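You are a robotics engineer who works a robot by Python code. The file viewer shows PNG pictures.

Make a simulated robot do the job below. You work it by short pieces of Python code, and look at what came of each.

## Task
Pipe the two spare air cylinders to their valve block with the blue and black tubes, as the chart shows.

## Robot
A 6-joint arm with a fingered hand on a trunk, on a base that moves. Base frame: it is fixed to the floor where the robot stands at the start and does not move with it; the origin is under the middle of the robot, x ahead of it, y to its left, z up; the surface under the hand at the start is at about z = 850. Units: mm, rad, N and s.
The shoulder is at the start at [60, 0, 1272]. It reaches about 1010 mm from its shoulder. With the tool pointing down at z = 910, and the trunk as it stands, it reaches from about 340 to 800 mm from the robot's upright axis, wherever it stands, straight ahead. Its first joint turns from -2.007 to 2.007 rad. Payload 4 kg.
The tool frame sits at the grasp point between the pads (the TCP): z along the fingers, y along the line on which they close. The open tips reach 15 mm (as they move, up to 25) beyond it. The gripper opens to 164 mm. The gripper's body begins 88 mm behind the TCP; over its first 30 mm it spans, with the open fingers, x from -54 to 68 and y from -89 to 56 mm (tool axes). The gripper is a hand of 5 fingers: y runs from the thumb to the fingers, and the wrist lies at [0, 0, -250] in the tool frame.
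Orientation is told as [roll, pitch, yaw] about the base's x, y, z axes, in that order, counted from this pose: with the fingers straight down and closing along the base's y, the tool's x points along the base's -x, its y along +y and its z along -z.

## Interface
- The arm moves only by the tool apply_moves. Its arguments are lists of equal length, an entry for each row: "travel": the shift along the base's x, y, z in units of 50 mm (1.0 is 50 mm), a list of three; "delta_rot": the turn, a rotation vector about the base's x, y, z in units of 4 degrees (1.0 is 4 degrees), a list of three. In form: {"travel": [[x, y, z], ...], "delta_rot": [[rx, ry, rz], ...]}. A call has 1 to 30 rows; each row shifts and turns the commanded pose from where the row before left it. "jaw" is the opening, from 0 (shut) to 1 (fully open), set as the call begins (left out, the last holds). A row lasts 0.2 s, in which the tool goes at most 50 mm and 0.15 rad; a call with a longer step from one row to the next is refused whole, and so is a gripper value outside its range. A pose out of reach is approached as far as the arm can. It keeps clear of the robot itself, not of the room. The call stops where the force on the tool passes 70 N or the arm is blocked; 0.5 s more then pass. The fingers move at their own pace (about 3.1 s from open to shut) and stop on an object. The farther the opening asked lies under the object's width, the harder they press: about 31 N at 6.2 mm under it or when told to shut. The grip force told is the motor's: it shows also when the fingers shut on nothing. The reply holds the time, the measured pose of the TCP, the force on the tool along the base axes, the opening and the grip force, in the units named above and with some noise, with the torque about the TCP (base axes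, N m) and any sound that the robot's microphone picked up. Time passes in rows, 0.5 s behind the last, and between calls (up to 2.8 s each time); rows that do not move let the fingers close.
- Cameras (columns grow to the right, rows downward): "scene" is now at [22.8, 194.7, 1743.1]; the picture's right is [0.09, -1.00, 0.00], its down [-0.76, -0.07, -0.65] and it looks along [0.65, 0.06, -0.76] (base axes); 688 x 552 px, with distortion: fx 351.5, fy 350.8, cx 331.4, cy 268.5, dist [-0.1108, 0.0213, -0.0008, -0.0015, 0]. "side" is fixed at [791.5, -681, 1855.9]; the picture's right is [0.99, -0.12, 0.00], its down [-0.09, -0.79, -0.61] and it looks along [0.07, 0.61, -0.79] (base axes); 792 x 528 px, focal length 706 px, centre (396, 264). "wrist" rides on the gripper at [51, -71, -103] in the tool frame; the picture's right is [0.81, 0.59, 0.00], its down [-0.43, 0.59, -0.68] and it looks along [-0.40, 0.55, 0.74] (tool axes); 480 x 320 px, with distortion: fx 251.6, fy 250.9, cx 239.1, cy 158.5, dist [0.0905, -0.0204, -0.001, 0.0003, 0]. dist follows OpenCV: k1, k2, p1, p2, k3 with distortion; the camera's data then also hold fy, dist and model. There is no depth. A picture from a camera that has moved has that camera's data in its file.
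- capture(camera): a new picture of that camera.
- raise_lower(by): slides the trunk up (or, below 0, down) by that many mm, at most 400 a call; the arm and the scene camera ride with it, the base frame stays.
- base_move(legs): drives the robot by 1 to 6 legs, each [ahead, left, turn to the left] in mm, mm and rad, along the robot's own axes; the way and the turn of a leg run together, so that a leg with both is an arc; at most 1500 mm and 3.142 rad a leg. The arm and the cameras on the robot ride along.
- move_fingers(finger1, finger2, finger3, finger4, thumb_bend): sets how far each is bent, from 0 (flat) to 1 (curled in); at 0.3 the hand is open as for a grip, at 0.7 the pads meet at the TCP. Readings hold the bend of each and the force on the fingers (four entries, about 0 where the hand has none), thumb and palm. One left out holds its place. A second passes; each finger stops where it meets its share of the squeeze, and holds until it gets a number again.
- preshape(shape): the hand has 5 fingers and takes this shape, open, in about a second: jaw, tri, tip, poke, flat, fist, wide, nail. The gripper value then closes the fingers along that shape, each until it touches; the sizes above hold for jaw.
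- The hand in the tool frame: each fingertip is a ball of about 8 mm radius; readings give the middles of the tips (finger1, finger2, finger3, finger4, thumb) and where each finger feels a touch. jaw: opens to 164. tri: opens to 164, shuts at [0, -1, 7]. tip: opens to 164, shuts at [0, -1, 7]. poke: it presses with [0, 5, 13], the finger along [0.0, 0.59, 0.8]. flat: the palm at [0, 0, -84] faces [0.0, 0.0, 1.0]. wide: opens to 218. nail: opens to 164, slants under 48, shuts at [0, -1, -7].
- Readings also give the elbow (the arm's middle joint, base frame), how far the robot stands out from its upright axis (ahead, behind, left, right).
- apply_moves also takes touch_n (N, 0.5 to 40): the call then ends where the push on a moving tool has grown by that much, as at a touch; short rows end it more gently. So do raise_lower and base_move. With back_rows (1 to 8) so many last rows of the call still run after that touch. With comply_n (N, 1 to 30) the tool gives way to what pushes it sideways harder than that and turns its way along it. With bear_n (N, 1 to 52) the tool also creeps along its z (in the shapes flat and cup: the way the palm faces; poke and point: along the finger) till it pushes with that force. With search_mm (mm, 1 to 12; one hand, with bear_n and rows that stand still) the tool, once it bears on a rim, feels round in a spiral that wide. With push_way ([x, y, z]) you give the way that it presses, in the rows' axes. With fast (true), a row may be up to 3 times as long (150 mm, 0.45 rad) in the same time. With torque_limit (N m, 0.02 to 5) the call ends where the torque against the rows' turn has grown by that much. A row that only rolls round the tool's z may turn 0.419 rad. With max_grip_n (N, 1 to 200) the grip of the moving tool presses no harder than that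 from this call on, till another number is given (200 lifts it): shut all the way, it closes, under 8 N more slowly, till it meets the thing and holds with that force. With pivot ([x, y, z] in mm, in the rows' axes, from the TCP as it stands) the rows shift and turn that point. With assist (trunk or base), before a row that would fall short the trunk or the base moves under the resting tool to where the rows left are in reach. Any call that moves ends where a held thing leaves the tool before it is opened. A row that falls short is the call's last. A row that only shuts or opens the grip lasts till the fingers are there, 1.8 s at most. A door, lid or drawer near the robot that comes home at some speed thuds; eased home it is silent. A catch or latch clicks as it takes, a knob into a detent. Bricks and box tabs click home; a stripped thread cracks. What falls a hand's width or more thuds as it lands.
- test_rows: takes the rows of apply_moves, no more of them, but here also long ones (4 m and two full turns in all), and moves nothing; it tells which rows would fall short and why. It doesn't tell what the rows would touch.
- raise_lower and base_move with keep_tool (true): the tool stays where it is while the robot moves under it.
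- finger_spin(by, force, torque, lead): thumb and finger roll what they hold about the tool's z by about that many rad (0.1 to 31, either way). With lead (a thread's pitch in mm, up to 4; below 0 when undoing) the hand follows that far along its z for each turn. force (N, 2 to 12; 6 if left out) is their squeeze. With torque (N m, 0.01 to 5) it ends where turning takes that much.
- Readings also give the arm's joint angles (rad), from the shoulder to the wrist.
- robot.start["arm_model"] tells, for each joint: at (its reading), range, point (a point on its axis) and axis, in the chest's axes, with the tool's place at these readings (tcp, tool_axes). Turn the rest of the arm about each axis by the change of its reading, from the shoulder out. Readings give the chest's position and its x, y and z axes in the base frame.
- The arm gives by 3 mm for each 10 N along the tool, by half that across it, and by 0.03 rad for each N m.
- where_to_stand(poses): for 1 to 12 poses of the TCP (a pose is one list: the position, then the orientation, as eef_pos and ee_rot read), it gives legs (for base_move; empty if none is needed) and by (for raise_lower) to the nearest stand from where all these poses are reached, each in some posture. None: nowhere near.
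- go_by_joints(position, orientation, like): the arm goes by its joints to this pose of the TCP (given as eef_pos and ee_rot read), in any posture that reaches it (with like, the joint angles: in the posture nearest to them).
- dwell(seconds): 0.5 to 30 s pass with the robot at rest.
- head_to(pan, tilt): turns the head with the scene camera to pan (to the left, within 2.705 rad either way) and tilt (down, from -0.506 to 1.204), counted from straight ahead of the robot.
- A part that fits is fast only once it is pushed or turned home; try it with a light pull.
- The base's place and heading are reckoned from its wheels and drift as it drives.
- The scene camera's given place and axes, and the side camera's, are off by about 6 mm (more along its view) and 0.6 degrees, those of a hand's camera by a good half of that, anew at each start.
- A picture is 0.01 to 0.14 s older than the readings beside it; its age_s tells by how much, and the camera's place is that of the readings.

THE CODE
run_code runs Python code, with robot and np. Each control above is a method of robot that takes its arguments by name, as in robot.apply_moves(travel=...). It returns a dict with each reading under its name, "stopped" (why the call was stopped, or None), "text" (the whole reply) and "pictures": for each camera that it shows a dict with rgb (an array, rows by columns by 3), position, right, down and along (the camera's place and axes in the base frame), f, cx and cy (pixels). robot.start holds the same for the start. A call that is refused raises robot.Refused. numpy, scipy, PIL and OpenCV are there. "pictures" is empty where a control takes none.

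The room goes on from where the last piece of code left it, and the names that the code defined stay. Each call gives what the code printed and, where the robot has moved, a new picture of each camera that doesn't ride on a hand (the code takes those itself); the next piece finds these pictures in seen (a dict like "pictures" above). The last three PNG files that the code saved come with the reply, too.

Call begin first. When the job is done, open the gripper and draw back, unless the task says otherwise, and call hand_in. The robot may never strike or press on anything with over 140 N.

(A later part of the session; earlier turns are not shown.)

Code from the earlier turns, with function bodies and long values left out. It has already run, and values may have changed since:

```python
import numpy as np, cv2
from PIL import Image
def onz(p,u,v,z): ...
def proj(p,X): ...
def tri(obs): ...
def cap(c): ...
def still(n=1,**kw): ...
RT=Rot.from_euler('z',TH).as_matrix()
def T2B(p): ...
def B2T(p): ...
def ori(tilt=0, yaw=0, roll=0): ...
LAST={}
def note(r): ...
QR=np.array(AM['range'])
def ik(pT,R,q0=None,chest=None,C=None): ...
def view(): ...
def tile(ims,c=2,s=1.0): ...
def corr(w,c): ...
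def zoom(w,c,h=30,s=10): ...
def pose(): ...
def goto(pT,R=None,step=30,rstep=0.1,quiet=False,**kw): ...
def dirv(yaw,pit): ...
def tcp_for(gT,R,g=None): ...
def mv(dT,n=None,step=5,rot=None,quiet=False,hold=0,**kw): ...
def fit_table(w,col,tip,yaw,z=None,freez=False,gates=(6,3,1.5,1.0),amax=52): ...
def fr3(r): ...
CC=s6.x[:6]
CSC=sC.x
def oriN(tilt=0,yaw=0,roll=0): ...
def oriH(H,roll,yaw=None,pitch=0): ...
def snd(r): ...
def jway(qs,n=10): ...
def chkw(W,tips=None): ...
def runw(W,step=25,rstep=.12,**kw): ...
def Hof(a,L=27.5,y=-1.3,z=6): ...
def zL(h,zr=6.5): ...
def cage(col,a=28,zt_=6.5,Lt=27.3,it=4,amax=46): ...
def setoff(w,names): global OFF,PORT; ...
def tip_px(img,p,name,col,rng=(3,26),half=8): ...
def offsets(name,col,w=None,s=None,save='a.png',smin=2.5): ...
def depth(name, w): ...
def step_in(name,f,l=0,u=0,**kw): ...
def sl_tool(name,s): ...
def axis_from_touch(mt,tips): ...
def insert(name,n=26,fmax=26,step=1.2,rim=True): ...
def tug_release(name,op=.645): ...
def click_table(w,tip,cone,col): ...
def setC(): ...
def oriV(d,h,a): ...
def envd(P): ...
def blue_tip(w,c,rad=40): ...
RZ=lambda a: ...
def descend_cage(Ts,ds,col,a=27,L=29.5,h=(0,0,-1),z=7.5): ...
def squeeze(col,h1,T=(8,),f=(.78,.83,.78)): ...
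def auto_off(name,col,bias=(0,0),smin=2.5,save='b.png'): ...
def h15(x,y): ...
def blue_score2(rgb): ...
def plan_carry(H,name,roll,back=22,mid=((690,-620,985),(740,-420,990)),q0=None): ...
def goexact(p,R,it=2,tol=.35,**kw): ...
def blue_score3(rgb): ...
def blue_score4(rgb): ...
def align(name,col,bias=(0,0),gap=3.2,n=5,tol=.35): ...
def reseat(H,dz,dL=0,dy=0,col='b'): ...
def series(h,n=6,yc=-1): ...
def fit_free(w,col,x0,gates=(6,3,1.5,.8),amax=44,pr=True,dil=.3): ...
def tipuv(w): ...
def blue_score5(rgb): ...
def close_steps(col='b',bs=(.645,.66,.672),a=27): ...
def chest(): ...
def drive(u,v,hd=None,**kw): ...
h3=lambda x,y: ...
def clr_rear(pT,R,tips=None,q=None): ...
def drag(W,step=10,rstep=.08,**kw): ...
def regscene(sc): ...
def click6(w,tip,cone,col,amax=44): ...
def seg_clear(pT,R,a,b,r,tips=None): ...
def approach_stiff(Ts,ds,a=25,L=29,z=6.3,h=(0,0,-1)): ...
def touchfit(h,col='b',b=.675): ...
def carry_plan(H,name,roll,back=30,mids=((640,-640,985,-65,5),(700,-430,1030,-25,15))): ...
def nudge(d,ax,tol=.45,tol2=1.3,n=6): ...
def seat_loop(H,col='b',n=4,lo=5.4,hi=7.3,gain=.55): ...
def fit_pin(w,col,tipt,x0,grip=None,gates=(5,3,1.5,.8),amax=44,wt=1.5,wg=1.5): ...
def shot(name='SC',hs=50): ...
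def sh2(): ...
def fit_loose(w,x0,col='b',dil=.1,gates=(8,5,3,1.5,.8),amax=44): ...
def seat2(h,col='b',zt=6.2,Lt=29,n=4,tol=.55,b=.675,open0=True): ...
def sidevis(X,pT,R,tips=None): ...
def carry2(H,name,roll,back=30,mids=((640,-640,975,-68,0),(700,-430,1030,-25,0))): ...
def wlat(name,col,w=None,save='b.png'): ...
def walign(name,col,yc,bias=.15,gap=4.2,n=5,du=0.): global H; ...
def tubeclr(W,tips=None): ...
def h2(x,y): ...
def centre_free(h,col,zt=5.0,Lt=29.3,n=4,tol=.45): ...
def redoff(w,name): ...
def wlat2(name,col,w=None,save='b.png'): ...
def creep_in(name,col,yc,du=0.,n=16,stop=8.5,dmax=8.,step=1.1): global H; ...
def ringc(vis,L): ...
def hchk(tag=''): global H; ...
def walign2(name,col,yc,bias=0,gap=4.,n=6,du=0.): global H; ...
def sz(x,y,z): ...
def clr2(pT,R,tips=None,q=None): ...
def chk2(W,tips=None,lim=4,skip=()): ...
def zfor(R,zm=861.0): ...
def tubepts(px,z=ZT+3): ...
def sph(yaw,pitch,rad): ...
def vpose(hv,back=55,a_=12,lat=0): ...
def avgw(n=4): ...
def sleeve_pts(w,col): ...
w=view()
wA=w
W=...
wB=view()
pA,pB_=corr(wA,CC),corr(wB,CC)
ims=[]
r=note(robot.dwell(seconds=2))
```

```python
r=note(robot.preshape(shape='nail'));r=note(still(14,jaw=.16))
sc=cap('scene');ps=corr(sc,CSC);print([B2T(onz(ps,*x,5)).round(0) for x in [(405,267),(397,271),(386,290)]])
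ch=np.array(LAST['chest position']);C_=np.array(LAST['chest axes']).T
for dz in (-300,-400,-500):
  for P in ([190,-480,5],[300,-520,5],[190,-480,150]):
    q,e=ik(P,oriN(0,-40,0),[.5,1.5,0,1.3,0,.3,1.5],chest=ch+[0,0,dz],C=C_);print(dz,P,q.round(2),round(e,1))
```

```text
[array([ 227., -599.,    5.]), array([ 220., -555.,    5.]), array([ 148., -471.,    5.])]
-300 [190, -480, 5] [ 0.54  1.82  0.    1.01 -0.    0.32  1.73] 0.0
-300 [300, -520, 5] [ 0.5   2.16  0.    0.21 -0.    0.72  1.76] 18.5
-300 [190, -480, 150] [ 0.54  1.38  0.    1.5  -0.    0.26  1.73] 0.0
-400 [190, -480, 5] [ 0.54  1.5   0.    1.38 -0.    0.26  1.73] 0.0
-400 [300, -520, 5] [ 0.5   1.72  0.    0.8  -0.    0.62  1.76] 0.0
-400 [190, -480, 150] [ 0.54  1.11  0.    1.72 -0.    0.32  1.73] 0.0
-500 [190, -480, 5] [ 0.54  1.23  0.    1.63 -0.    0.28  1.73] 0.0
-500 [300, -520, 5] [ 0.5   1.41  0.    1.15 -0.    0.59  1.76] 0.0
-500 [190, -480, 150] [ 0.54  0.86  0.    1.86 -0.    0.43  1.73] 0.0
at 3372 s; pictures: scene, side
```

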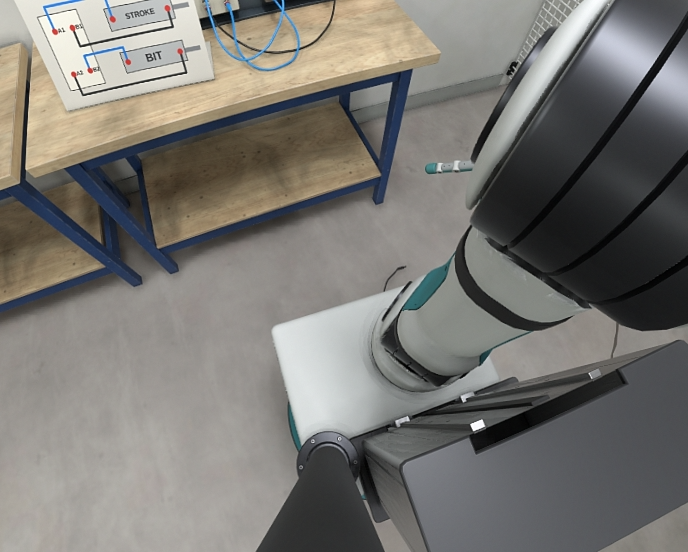

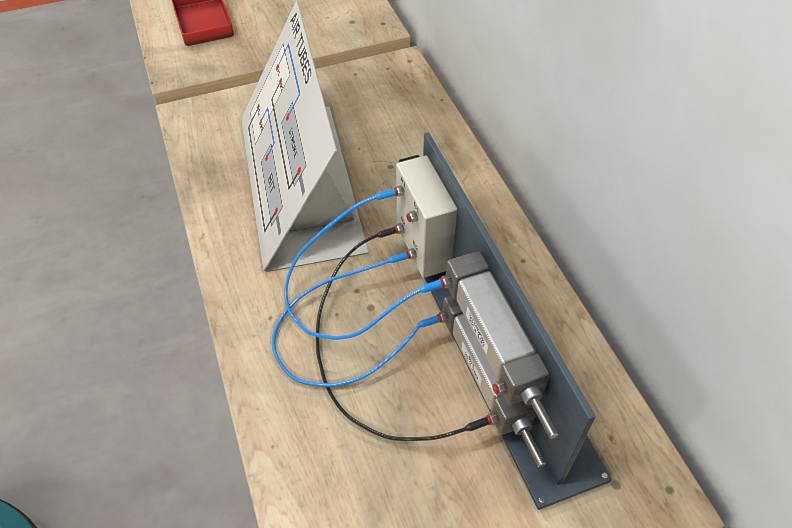

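```python
R=oriN(0,-80,0)
q1,e=ik([215,-570,680],R,[.6,.8,0,1.7,0,.6,2.3]);print(q1.round(2),e)
W=jway([LAST['joint angles'],q1])
if chkw(W):
    r=runw(W,step=35,rstep=.14)
    r=note(robot.raise_lower(by=-400.,touch_n=15));print(chest(),pose()[0],r['stopped'])
    r=note(robot.raise_lower(by=-50.,touch_n=15));print(chest(),pose()[0],r['stopped'])
    r=goto([215,-570,130],R,step=20,touch_n=6)
w=view();Image.fromarray(cv2.resize(w['rgb'],None,fx=2,fy=2,interpolation=cv2.INTER_CUBIC)).save('a.png')
```

```text
[ 0.65  0.91  0.    1.62 -0.    0.62  2.31] 1.9097835659687115e-13
way {'table': 243, 'panel': 599, 'fit': 599, 'chart': 618, 'wall': 874} ikerr 0.0 margin 0.12 min|q5| 0.61 qend [ 0.65  0.91  0.    1.62 -0.    0.62  2.31]
at [ 214.2 -573.4  679.2] F [ 0.3 -0.6 -0.6] err [-0.8 -3.3 -0.8] rot 0.28deg q [0.66 0.9  0.   1.62 0.01 0.62 2.3 ] 
(array([-292.17, -224.  ,  647.6 ]), np.float64(-0.1762080683023352)) [ 215.24 -572.07  278.68] None
(array([-293.94, -224.16,  601.1 ]), np.float64(-0.1762080683023352)) [ 214.27 -572.19  230.77] None
at [ 215.1 -570.8  130.2] F [-0.7  0.   0.1] err [ 0.1 -0.8  0.2] rot 0.33deg q [ 0.65  1.14  0.    1.5  -0.01  0.51  2.32]
at 3409 s; pictures: scene, side, a.png
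```

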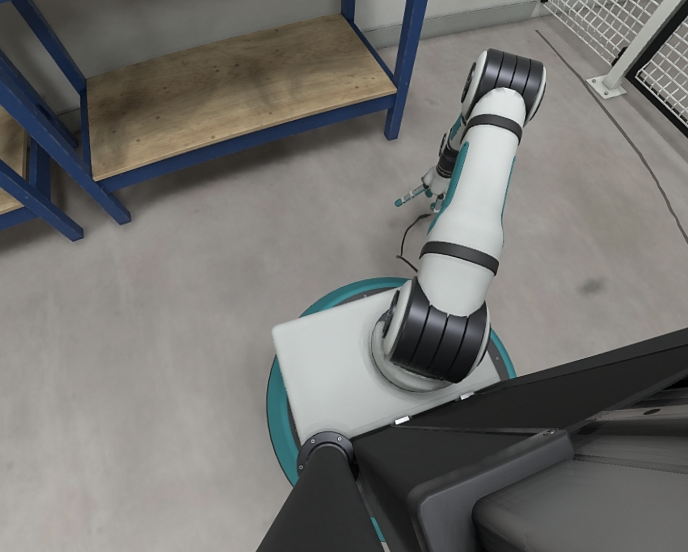

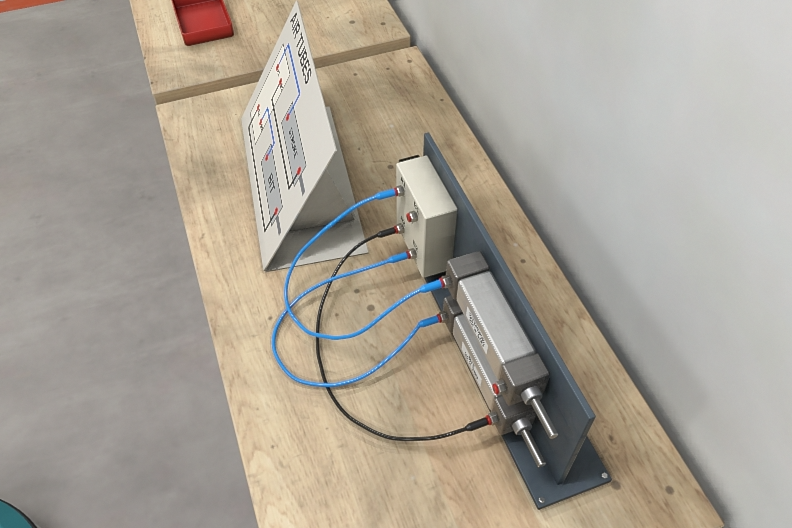

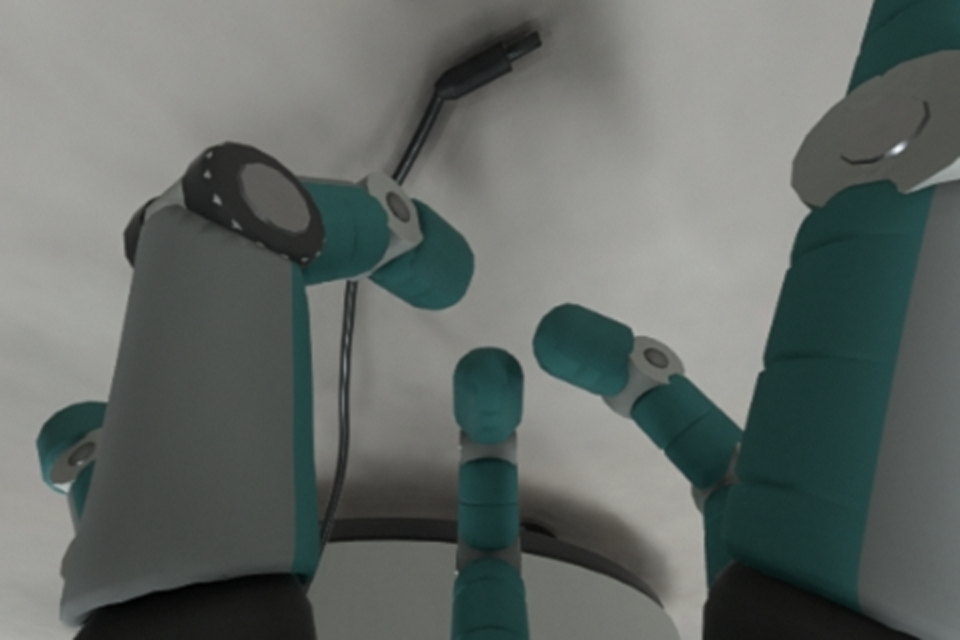

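```python
def clickz(w,tip,cone,col,z0,amax=44,save='a.png'):
    p=corr(w,CC);a=B2T(onz(p,*h2(*tip),z0+6));b=B2T(onz(p,*h2(*cone),z0+6));yaw=np.degrees(np.arctan2(*(a-b)[[1,0]]));print(a.round(1),round(yaw,1),round(np.linalg.norm(a-b),1))
    T,yw,im=fit_table(w,col,a,yaw,z=z0+6,amax=amax,gates=(4,2,1));Image.fromarray(im).save(save);return T,yw
def nailz(T,yaw,flip,z0,back=25,grip=9,lift=20):
    R=ori(0,yaw+(180 if flip else 0));g=T-dirv(yaw,0)*back;c=tcp_for([g[0],g[1],0],R,np.array([0,-1.5,0]))
    r=goto([c[0],c[1],z0+22],R,step=6,touch_n=4)
    if r['stopped']: return r
    r=mv([0,0,-10],step=4,quiet=True,touch_n=3)
    if not r['stopped']: r=mv([0,0,-22],step=1,touch_n=2)
    r=note(still(4,bear_n=3))
    r=note(still(8,jaw=0,max_grip_n=5,bear_n=3));fr3(r);print(pose()[0])
    r=mv([0,0,lift],step=7,max_grip_n=grip);fr3(r);return r
T,yw=clickz(w,(539,39),(440,90),'g',0)
R=oriN(0,yw,0);g=T-dirv(yw,0)*25
r=goto(tcp_for([g[0],g[1],0],R,np.array([-12,-12,0]))*[1,1,0]+[0,0,55],R,step=12,touch_n=5)
w=view();uv=proj(corr(w,CC),T2B([T,T-dirv(yw,0)*46]) if 0 else np.array([T2B(T),T2B(T-dirv(yw,0)*46)]))*2;print(uv)
Image.fromarray(cv2.resize(w['rgb'],None,fx=2,fy=2,interpolation=cv2.INTER_CUBIC)).save('b.png')
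T2,yw2,im=fit_table(w,'g',T,yw,z=6,amax=44,gates=(5,3,2,1));Image.fromarray(im).save('c.png')
```

```text
[ 233.2 -604.3    6. ] -91.2 44.1
sleeve tip [ 233.7 -604.5    6. ] yaw -90.4 n 100 rms 0.22
at [ 219.8 -590.    54.1] F [-0.7  0.6  0.1] err [-2.1  1.4 -0.9] rot 0.32deg q [0.68 1.35 0.   1.28 0.01 0.51 2.46] 
[[498.56 155.3 ]
 [387.64 230.65]]
sleeve tip [ 233.2 -613.9    6. ] yaw -96.2 n 80 rms 0.44
at 3413 s; pictures: scene, side, a.png, b.png, c.png
```

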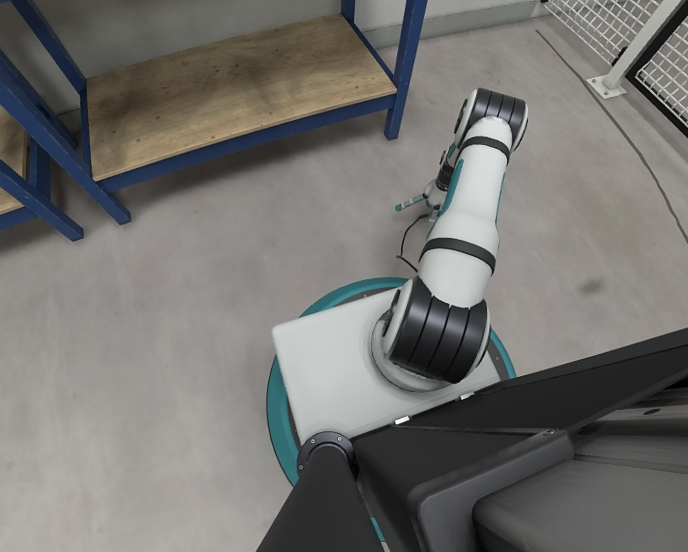

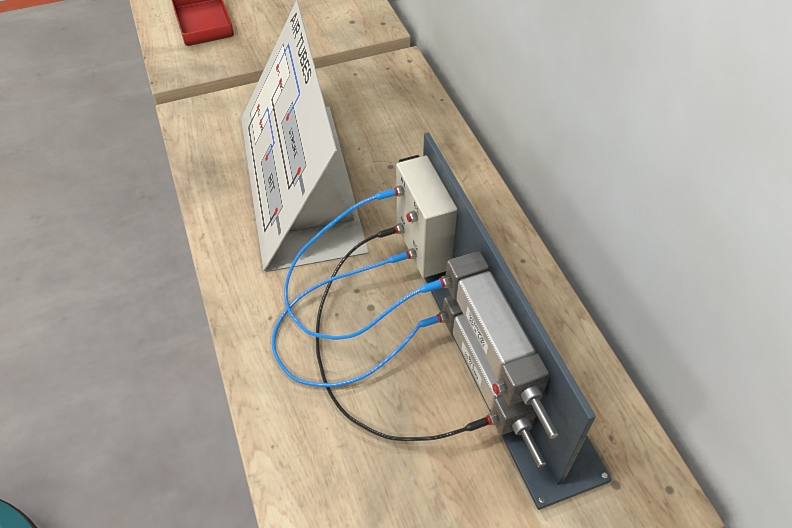

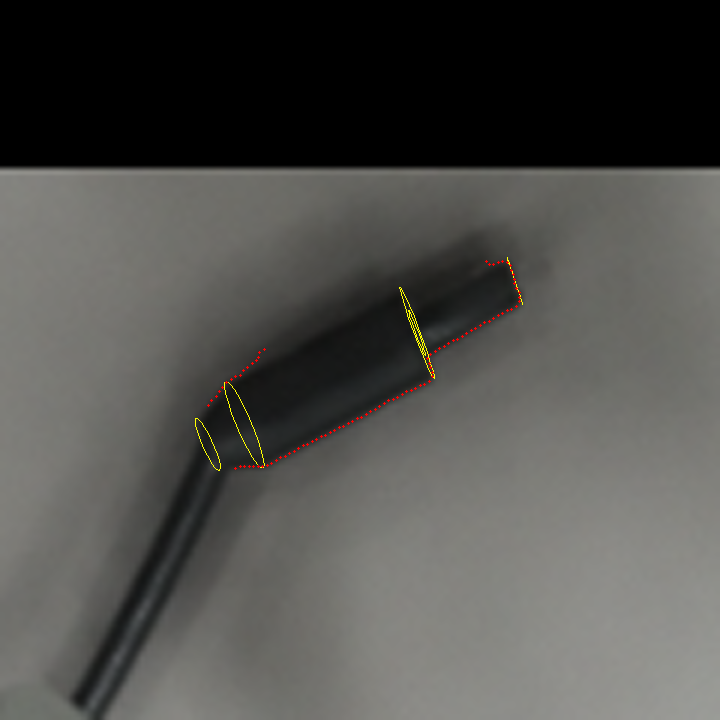

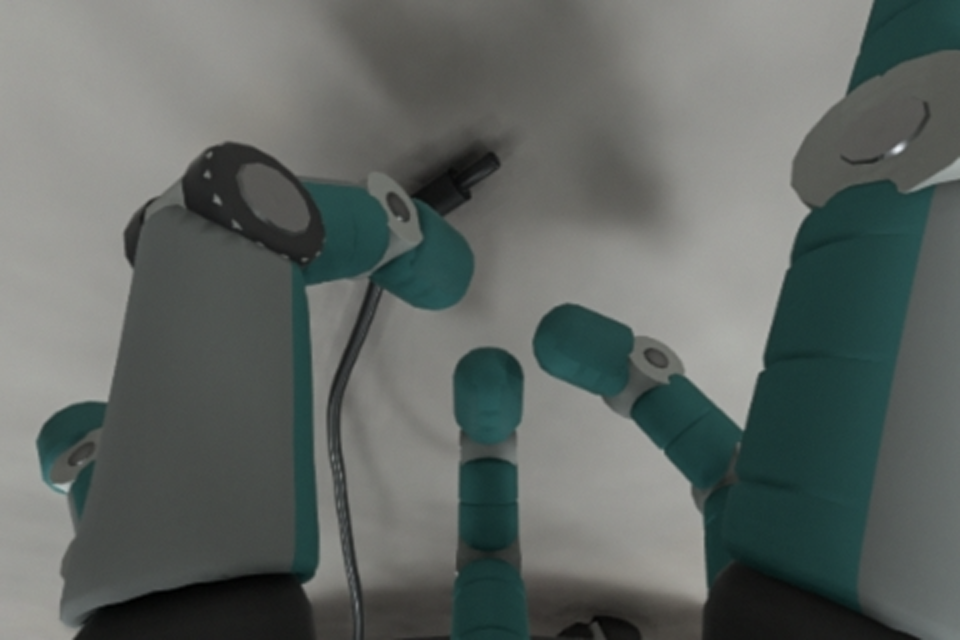

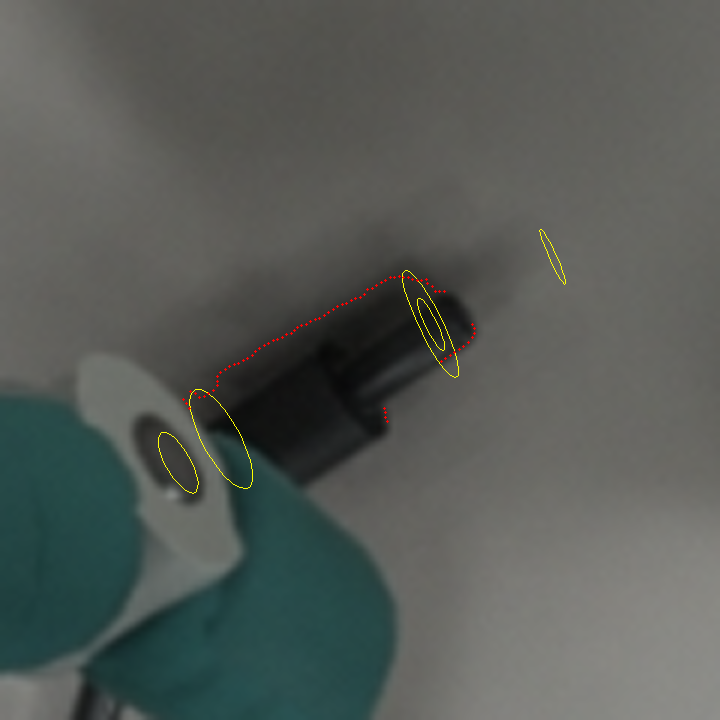

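```python
T=np.array([232.8,-603.8,6.]);r=nailz(T,-90.4,True,0,back=25)
w=view();Image.fromarray(cv2.resize(w['rgb'],None,fx=2,fy=2,interpolation=cv2.INTER_CUBIC)).save('b.png')
```

```text
at [ 233.3 -577.4   22.6] F [-0.7 -0.2  0.4] err [1.8 1.4 0.6] rot 0.24deg q [ 0.64  1.44  0.    1.19 -0.01  0.5   2.51] 
at [ 233.7 -580.     0.3] F [-0.8 -0.4  1.2] q [ 0.65  1.51  0.    1.13 -0.01  0.51  2.5 ] STOP stopped in row 13: the force on the tool changed by as much as was asked; the commanded pose now lies on the row's line, as far along as the tool got
open 13.1 grip 4.9 tips [[8.3, 11.2, -8.3], [-8.1, 11.2, -8.1], [-0.5, -12.9, -7.8]] ff [3.2, 1.6, 1.7, 3.2, 3.3, 0.0] F [-0.1  0.3  6.3] ['touch: [[106.5, -33.3, 1.2], [6.9, 5.1, -7.0], [-6.4, 4.9, -6.9], [-108.3, -35.5, -0.6], [-0.2, -7.1, -7.5]]']
[ 234.56 -578.75    0.25]
at [ 232.3 -580.7   18.9] F [-0.9 -0.7  0. ] q [ 0.65  1.45  0.    1.18 -0.    0.51  2.5 ] 
open 12.0 grip 9.1 tips [[7.4, 10.4, -7.8], [-8.1, 11.2, -8.1], [-0.5, -12.9, -7.8]] ff [0.0, 3.7, 3.0, 0.0, 6.1, 0.0] F [-0.9 -0.7  0. ] ['touch: [-, [6.8, 4.6, -6.6], [-7.1, 5.0, -8.0], -, [-0.1, -7.0, -7.1]]']
at 3424 s; pictures: scene, side, b.png
```

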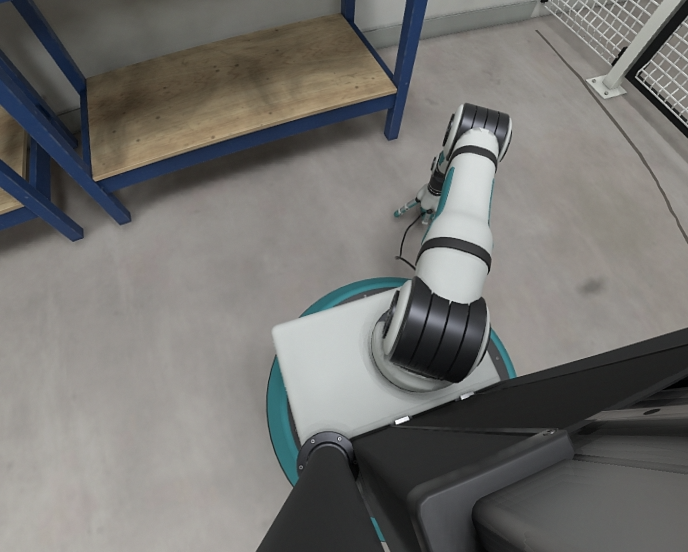

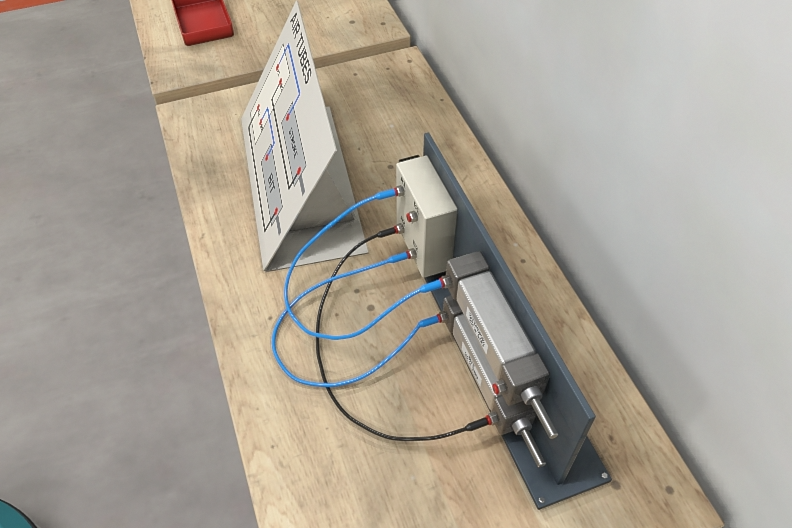

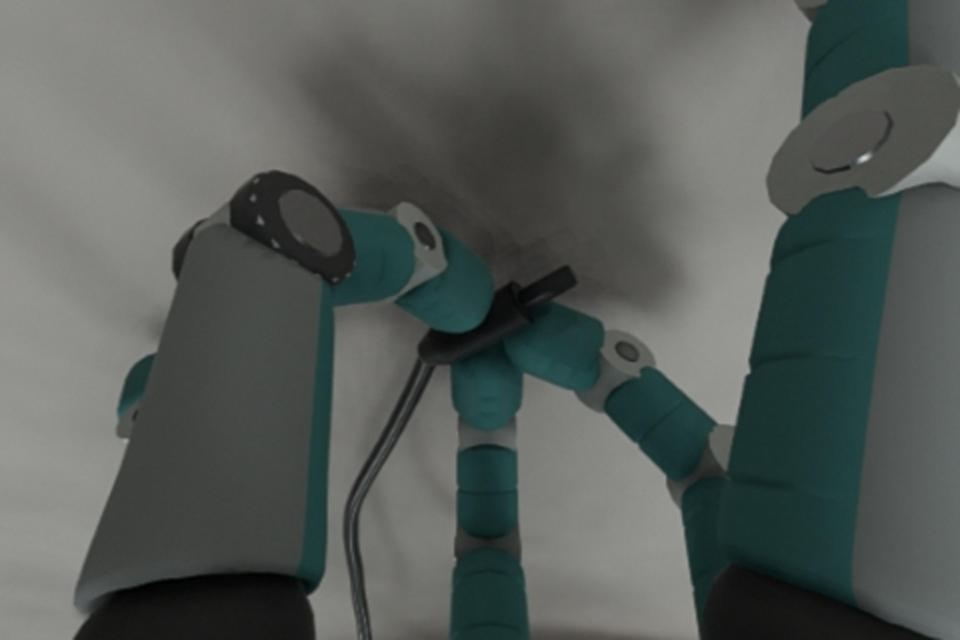

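```python
ims=[cap('wrist')]
for y_ in(-60,-40,-25):
    r=goto([235,-580,30],oriN(0,y_,0),rstep=.06);ims.append(cap('wrist'));print(r['finger forces'])
tile(ims,2,1.5).save('a.png')
```

```text
at [ 235.6 -578.8   30.9] F [0.7 0.1 0.1] err [0.6 1.2 0.9] rot 0.35deg q [ 0.64  1.43  0.    1.2  -0.01  0.52  1.98] 
[0.1, 3.9, 3.8, 0.0, 6.5, 0.0]
at [ 233.5 -579.3   28.3] F [ 1.3 -0.4 -0.7] err [-1.5  0.7 -1.7] rot 0.51deg q [0.65 1.43 0.   1.2  0.02 0.51 1.6 ] 
[0.1, 3.9, 4.0, 0.0, 7.3, 0.0]
at [ 236.3 -580.2   29. ] F [-0.1 -0.6 -0.2] err [ 1.3 -0.2 -1. ] rot 0.46deg q [ 0.64  1.43  0.    1.19 -0.01  0.52  1.37] 
[0.1, 4.3, 4.3, 0.0, 7.4, 0.0]
at 3430 s; pictures: scene, side, a.png
```

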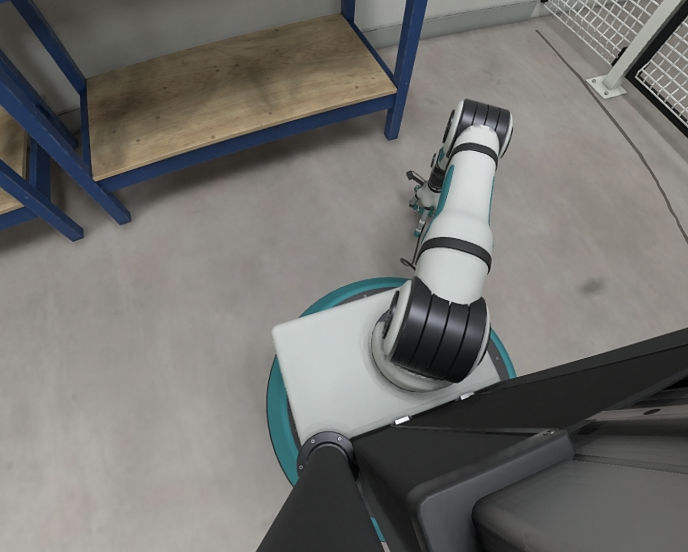

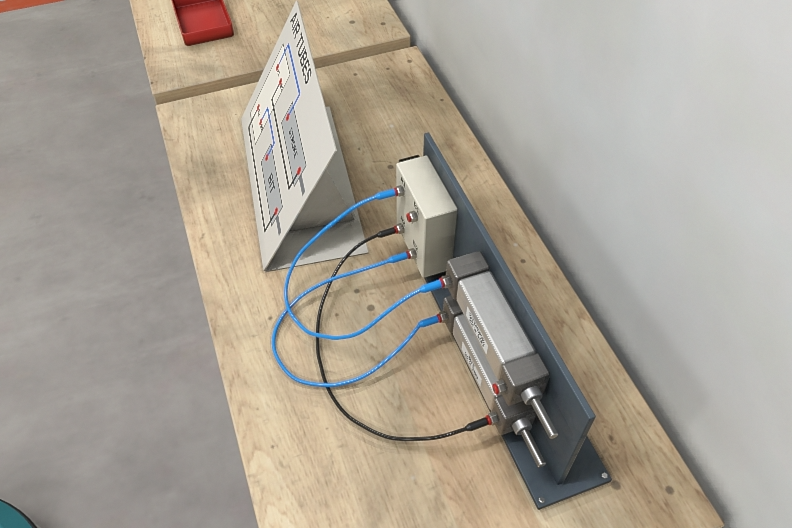

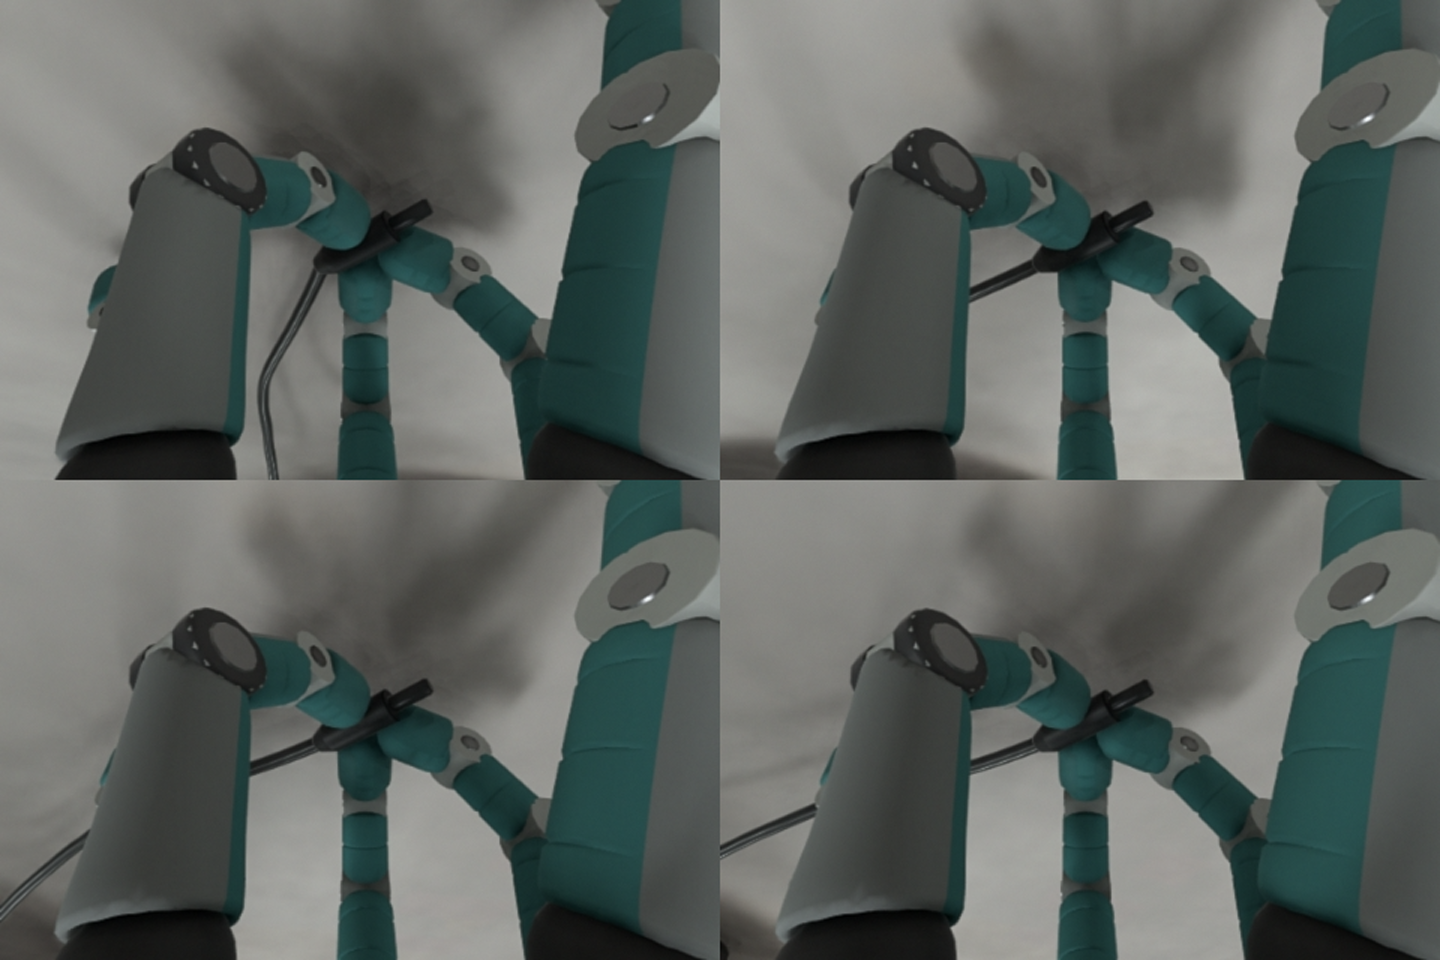

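```python
H0_=Hof(0,25,-1,-7)
def op(yaw,pitch,roll=0): return oriH(H0_,roll,yaw=yaw,pitch=pitch)
for yy in(-60,-90):
  q=np.array(LAST['joint angles'])
  for P,pt in [([235,-580,60],0),([235,-560,200],10),([225,-540,350],25),([210,-520,500],42),([200,-500,650],58),([200,-480,800],70),([200,-470,880],78)]:
    q,e=ik(P,op(yy,pt),q);print(yy,P,pt,q.round(2),round(e,1))
```

```text
-60 [235, -580, 60] 0 [ 0.64  1.35  0.    1.27 -0.    0.52  1.97] 0.0
-60 [235, -560, 200] 10 [ 0.58  0.93  0.    1.7  -0.22  0.36  2.24] 0.0
-60 [225, -540, 350] 25 [ 0.5   0.51  0.    2.04 -0.82  0.31  2.87] 0.0
-60 [210, -520, 500] 42 [ 0.39  0.12  0.    2.25 -1.24  0.45  3.29] 0.0
-60 [200, -500, 650] 58 [ 0.27 -0.18  0.    2.29 -1.33  0.66  3.32] 0.0
-60 [200, -480, 800] 70 [ 0.15 -0.34  0.    2.16 -1.32  0.85  3.17] 0.0
-60 [200, -470, 880] 78 [ 0.1  -0.37  0.    2.07 -1.4   0.93  3.14] 0.0
-90 [235, -580, 60] 0 [ 0.64  1.35  0.    1.27 -0.    0.52  2.5 ] 0.0
-90 [235, -560, 200] 10 [ 0.55  0.96  0.    1.64 -0.33  0.47  2.88] 0.0
-90 [225, -540, 350] 25 [ 0.42  0.59  0.    1.9  -0.75  0.6   3.33] 0.0
-90 [210, -520, 500] 42 [ 0.27  0.29  0.    2.02 -0.99  0.88  3.54] 0.0
-90 [200, -500, 650] 58 [ 0.14  0.09  0.    2.   -1.13  1.2   3.53] 0.0
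-90 [200, -480, 800] 70 [ 0.04 -0.01  0.    1.85 -1.24  1.44  3.38] 0.0
-90 [200, -470, 880] 78 [-0.   -0.03  0.    1.75 -1.37  1.54  3.29] 0.0
at 3430 s; pictures: none, as the robot has not moved
```

```python
W=[(np.array(P,float),op(yy,pt)) for P,yy,pt in [([270,-600,120],-20,0),([290,-620,250],-10,4),([300,-630,400],0,15),([300,-630,550],10,30),([290,-620,680],18,45),([280,-610,780],22,55)]]
print(chkw(W))
q=np.array(LAST['joint angles'])
for P,R in W:
    q,e=ik(P,R,q);print(P,q.round(2),round(e,1))
```

```text
way {'table': 212, 'panel': 566, 'fit': 563, 'chart': 627, 'wall': 789} ikerr 0.0 margin 0.08 min|q5| 0.55 qend [0.95 0.35 0.   1.3  0.96 1.33 0.06]
True
[ 270. -600.  120.] [ 0.64  1.28  0.    1.2  -0.    0.66  1.28] 0.0
[ 290. -620.  250.] [0.65 1.03 0.   1.31 0.05 0.75 1.06] 0.0
[ 300. -630.  400.] [0.71 0.73 0.   1.44 0.24 0.78 0.71] 0.0
[ 300. -630.  550.] [0.8  0.51 0.   1.47 0.54 0.93 0.32] 0.0
[ 290. -620.  680.] [0.9  0.39 0.   1.41 0.81 1.15 0.09] 0.0
[ 280. -610.  780.] [0.95 0.35 0.   1.3  0.96 1.33 0.06] 0.0
at 3430 s; pictures: none, as the robot has not moved
```

```python
r=note(robot.head_to(pan=-.15,tilt=1.1))
r=drag(W,step=14,rstep=.06);fr3(r)
r=note(robot.dwell(seconds=3))
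```

```text
at [ 269.9 -597.7  123. ] F [-0.2  0.  -0.8] err [-0.1  2.3  3. ] rot 0.45deg q [0.64 1.26 0.   1.22 0.01 0.65 1.28] 
   ff [0.0, 4.2, 4.3, 0.0, 7.3, 0.0]
at [ 289.9 -623.4  248.2] F [-0.4  0.5  0.6] err [-0.1 -3.4 -1.8] rot 0.51deg q [0.66 1.04 0.   1.29 0.05 0.76 1.04] 
   ff [0.1, 4.4, 4.2, 0.1, 7.4, 0.0]
at [ 300.8 -628.5  401. ] F [-0.1 -0.2 -1. ] err [0.8 1.5 1. ] rot 0.28deg q [0.71 0.73 0.   1.44 0.24 0.79 0.7 ] 
   ff [0.0, 4.5, 4.2, 0.0, 7.2, 0.1]
at [ 299.1 -630.3  548.2] F [-0.3  0.1 -1.5] err [-0.9 -0.3 -1.8] rot 0.37deg q [0.81 0.51 0.   1.48 0.56 0.93 0.3 ] 
   ff [0.1, 4.6, 4.2, 0.0, 7.2, 0.0]
at [ 288.3 -618.4  682.1] F [-0.  -0.5 -0.9] err [-1.7  1.6  2.1] rot 0.19deg q [0.9  0.39 0.   1.41 0.81 1.16 0.08] 
   ff [0.0, 4.9, 4.6, 0.0, 7.1, 0.1]
at [ 281.  -611.3  781.3] F [ 0.8 -0.4  0. ] err [ 1.  -1.3  1.3] rot 0.41deg q [0.96 0.35 0.   1.3  0.96 1.33 0.06] 
   ff [0.0, 5.4, 5.8, 0.0, 7.9, 0.0]
open 10.3 grip 9.9 tips [[6.4, 10.1, -7.7], [-7.6, 10.3, -7.4], [-0.5, -12.9, -7.8]] ff [0.0, 5.4, 5.8, 0.0, 7.9, 0.0] F [ 0.8 -0.4  0. ] ['touch: [-, [5.1, 6.0, -7.1], [-5.1, 5.6, -3.6], -, [-0.3, -7.6, -6.7]]']
at 3452 s; pictures: scene, side, a.png
```

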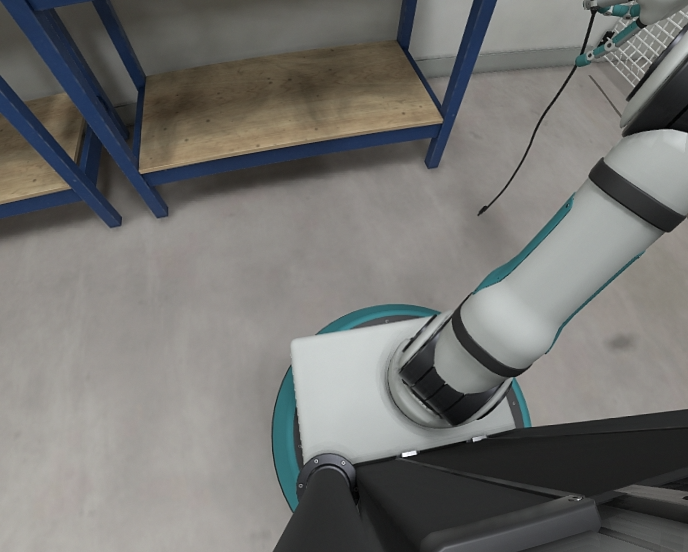

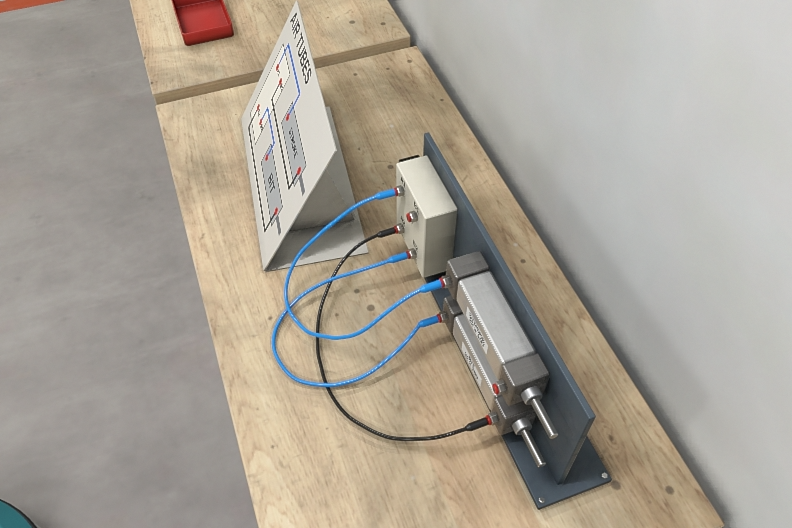

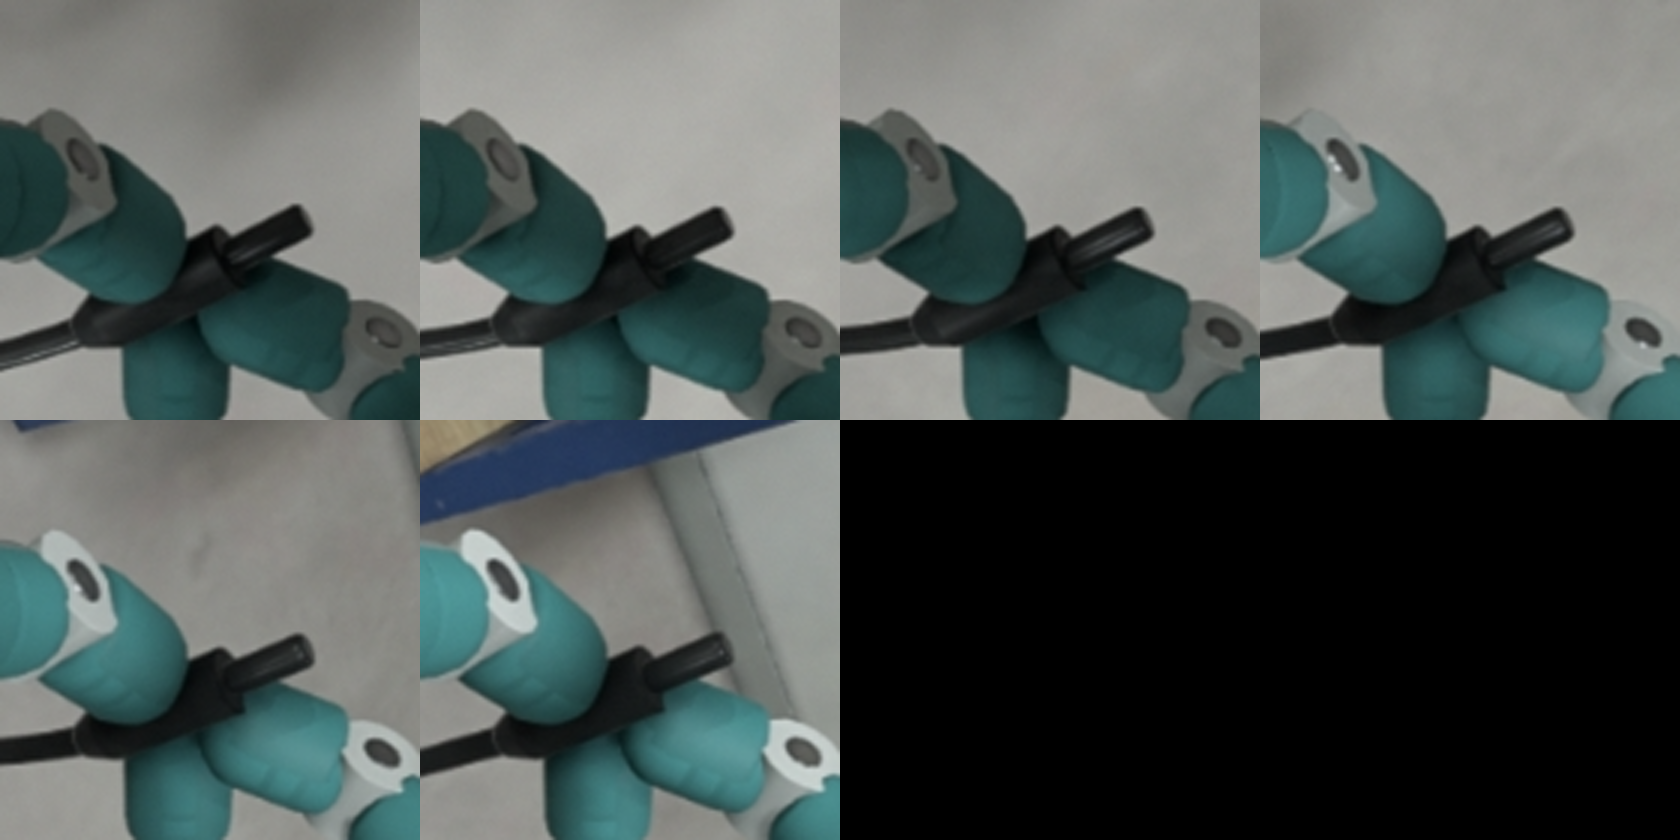

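```python
W=[(np.array(P,float),op(yy,pt)) for P,yy,pt in [([255,-570,690],30,55),([255,-530,590],40,50),([275,-440,470],55,38),([295,-320,330],70,24),([300,-190,180],80,10),([295,-90,70],86,2),([290,-50,25],88,0)]]
if chkw(W):
    r=drag(W,step=14,rstep=.06);fr3(r)
```

```text
way {'table': 234, 'panel': 584, 'fit': 574, 'chart': 505, 'wall': 830} ikerr 0.0 margin 0.09 min|q5| 0.40 qend [-0.32  1.39  0.    1.34 -0.    0.42  0.36]
at [ 255.9 -569.5  689.2] F [ 1.  -0.8 -0.6] err [ 0.9  0.5 -0.8] rot 0.43deg q [ 0.96  0.32  0.    1.57  1.    1.32 -0.22] 
   ff [0.0, 5.6, 6.0, 0.0, 8.6, 0.0]
at [ 254.9 -529.6  591.5] F [0.1 1.  0.3] err [-0.1  0.4  1.5] rot 0.51deg q [ 0.9   0.41  0.    1.66  0.93  1.29 -0.42] 
   ff [0.0, 4.6, 6.3, 0.1, 9.3, 0.0]
at [ 271.7 -439.7  468.6] F [ 1.2  0.4 -0.3] err [-3.3  0.3 -1.4] rot 0.14deg q [ 0.68  0.5   0.    1.76  0.76  1.09 -0.52] 
   ff [0.0, 4.9, 6.1, 0.0, 8.6, 0.0]
at [ 297.6 -319.3  330.3] F [0.2 0.2 0.5] err [2.6 0.7 0.3] rot 0.28deg q [ 0.37  0.68  0.    1.8   0.63  0.77 -0.5 ] 
   ff [0.0, 4.6, 6.1, 0.0, 8.6, 0.1]
at [ 300.7 -189.5  179.1] F [ 0.5  0.1 -0.4] err [ 0.7  0.5 -0.9] rot 0.12deg q [ 0.02  0.96  0.    1.72  0.4   0.46 -0.2 ] 
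   ff [0.0, 4.8, 5.9, 0.0, 8.2, 0.0]
at [294.1 -91.8  69.1] F [ 0.5 -0.6  0.5] err [-0.9 -1.8 -0.9] rot 0.09deg q [-0.23  1.25  0.    1.49  0.1   0.39  0.21] 
   ff [0.1, 4.6, 5.5, 0.1, 8.2, 0.0]
at [290.6 -49.5  26.2] F [ 0.5  0.6 -0.8] err [0.6 0.5 1.2] rot 0.35deg q [-0.32  1.37  0.    1.36 -0.01  0.41  0.37] 
   ff [0.0, 4.4, 5.4, 0.0, 8.2, 0.1]
open 9.7 grip 8.9 tips [[6.4, 10.1, -7.7], [-7.6, 10.3, -7.4], [-0.5, -12.9, -7.8]] ff [0.0, 4.4, 5.4, 0.0, 8.2, 0.1] F [ 0.5  0.6 -0.8] ['touch: [-, [5.5, 5.1, -7.2], [-5.7, 4.2, -3.4], -, [-0.4, -8.2, -6.6]]']
at 3476 s; pictures: scene, side, a.png
```

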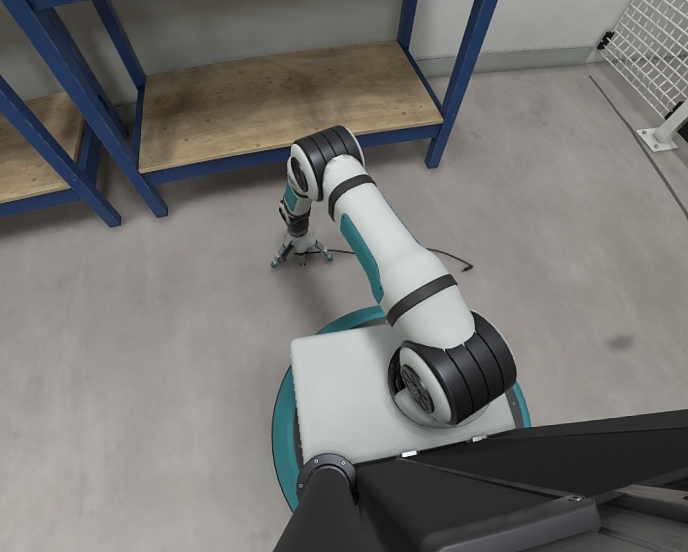

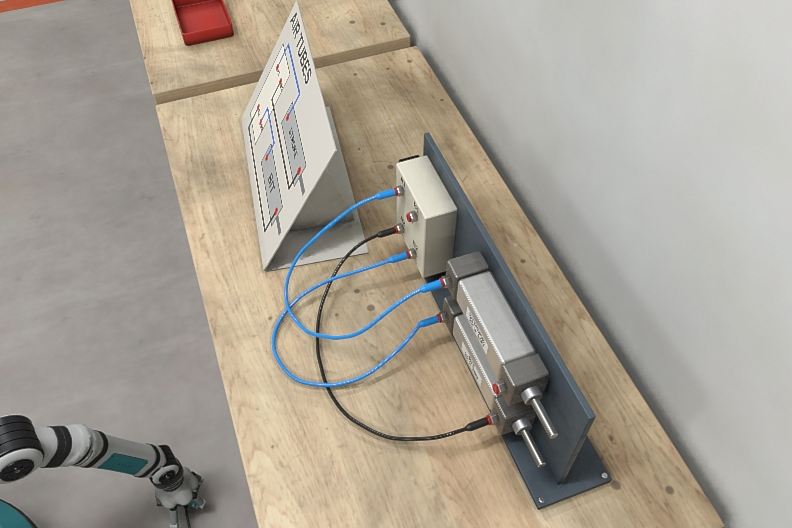

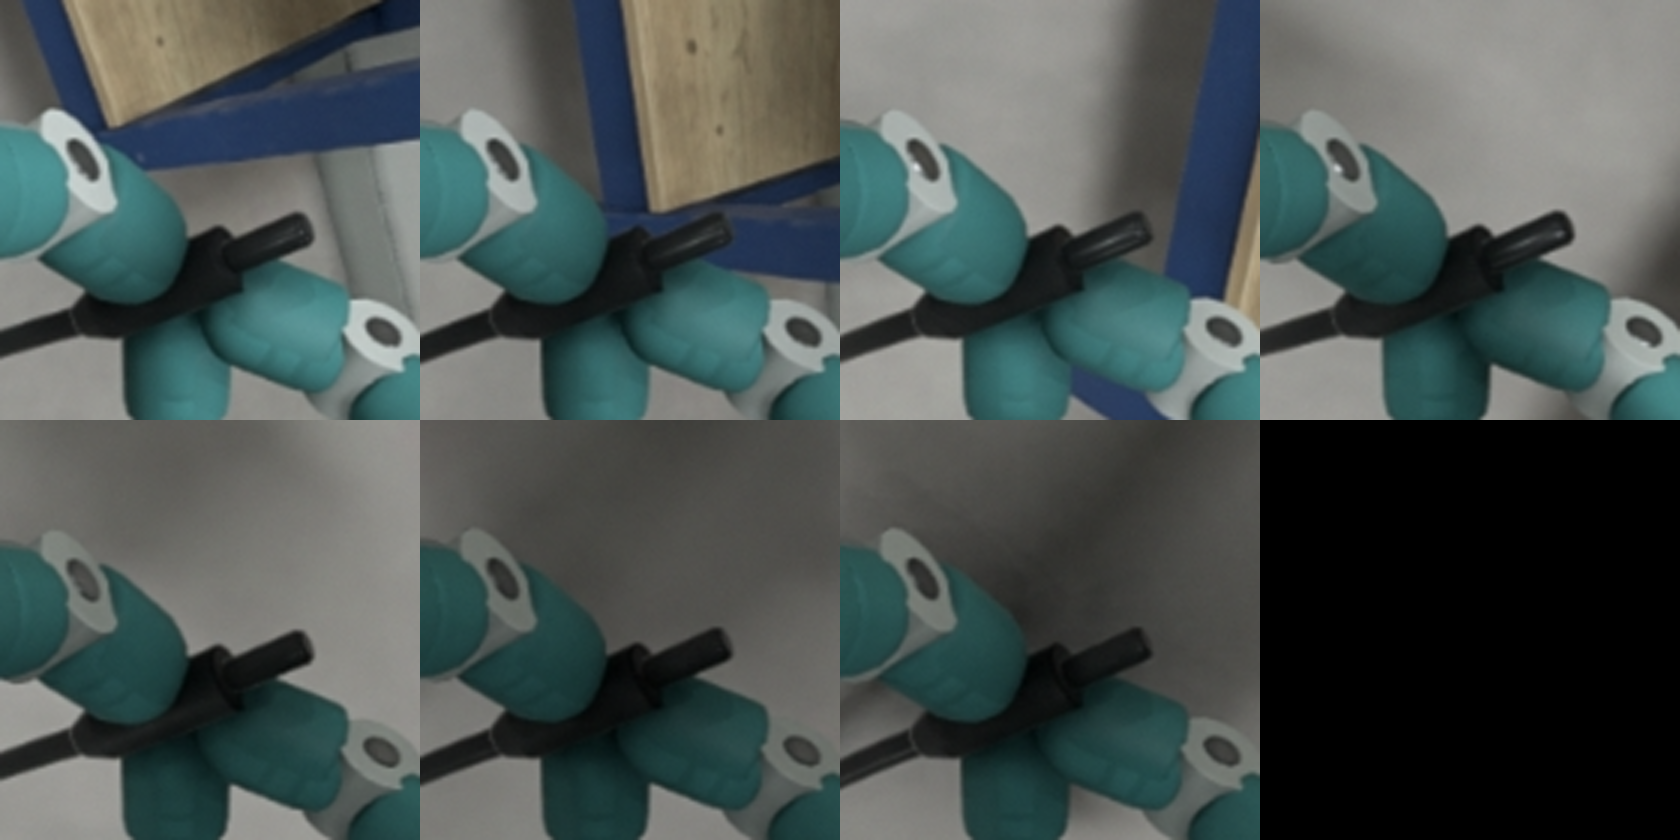

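```python
r=drag([(np.array([295,10,22.]),op(88,0)),(np.array([295,70,20.]),op(90,0))],step=10)
r=mv([0,0,-4],step=2,quiet=True);r=note(still(8,jaw=.16));r=mv([0,0,70],step=10)
sc=cap('scene');Image.fromarray(zoom(sc,(400,255),110,5)).save('a.png')
```

```text
at [297.2   8.4  21.8] F [-0.5 -0.2  0.1] err [ 2.2 -1.6 -0.2] rot 0.55deg q [-0.41  1.43  0.    1.22  0.02  0.49  0.43] 
   ff [0.0, 4.5, 5.4, 0.0, 8.0, 0.1]
at [294.5  72.3  18.6] F [1.  0.4 0.3] err [-0.5  2.3 -1.4] rot 0.34deg q [-0.52  1.49  0.    1.09 -0.01  0.56  0.52] 
   ff [0.0, 4.9, 5.4, 0.1, 8.3, 0.0]
at [292.2  71.7  85.4] F [ 0.1 -0.  -0.1] q [-0.52  1.31  0.    1.26 -0.    0.56  0.52]
at 3485 s; pictures: scene, side, a.png
```

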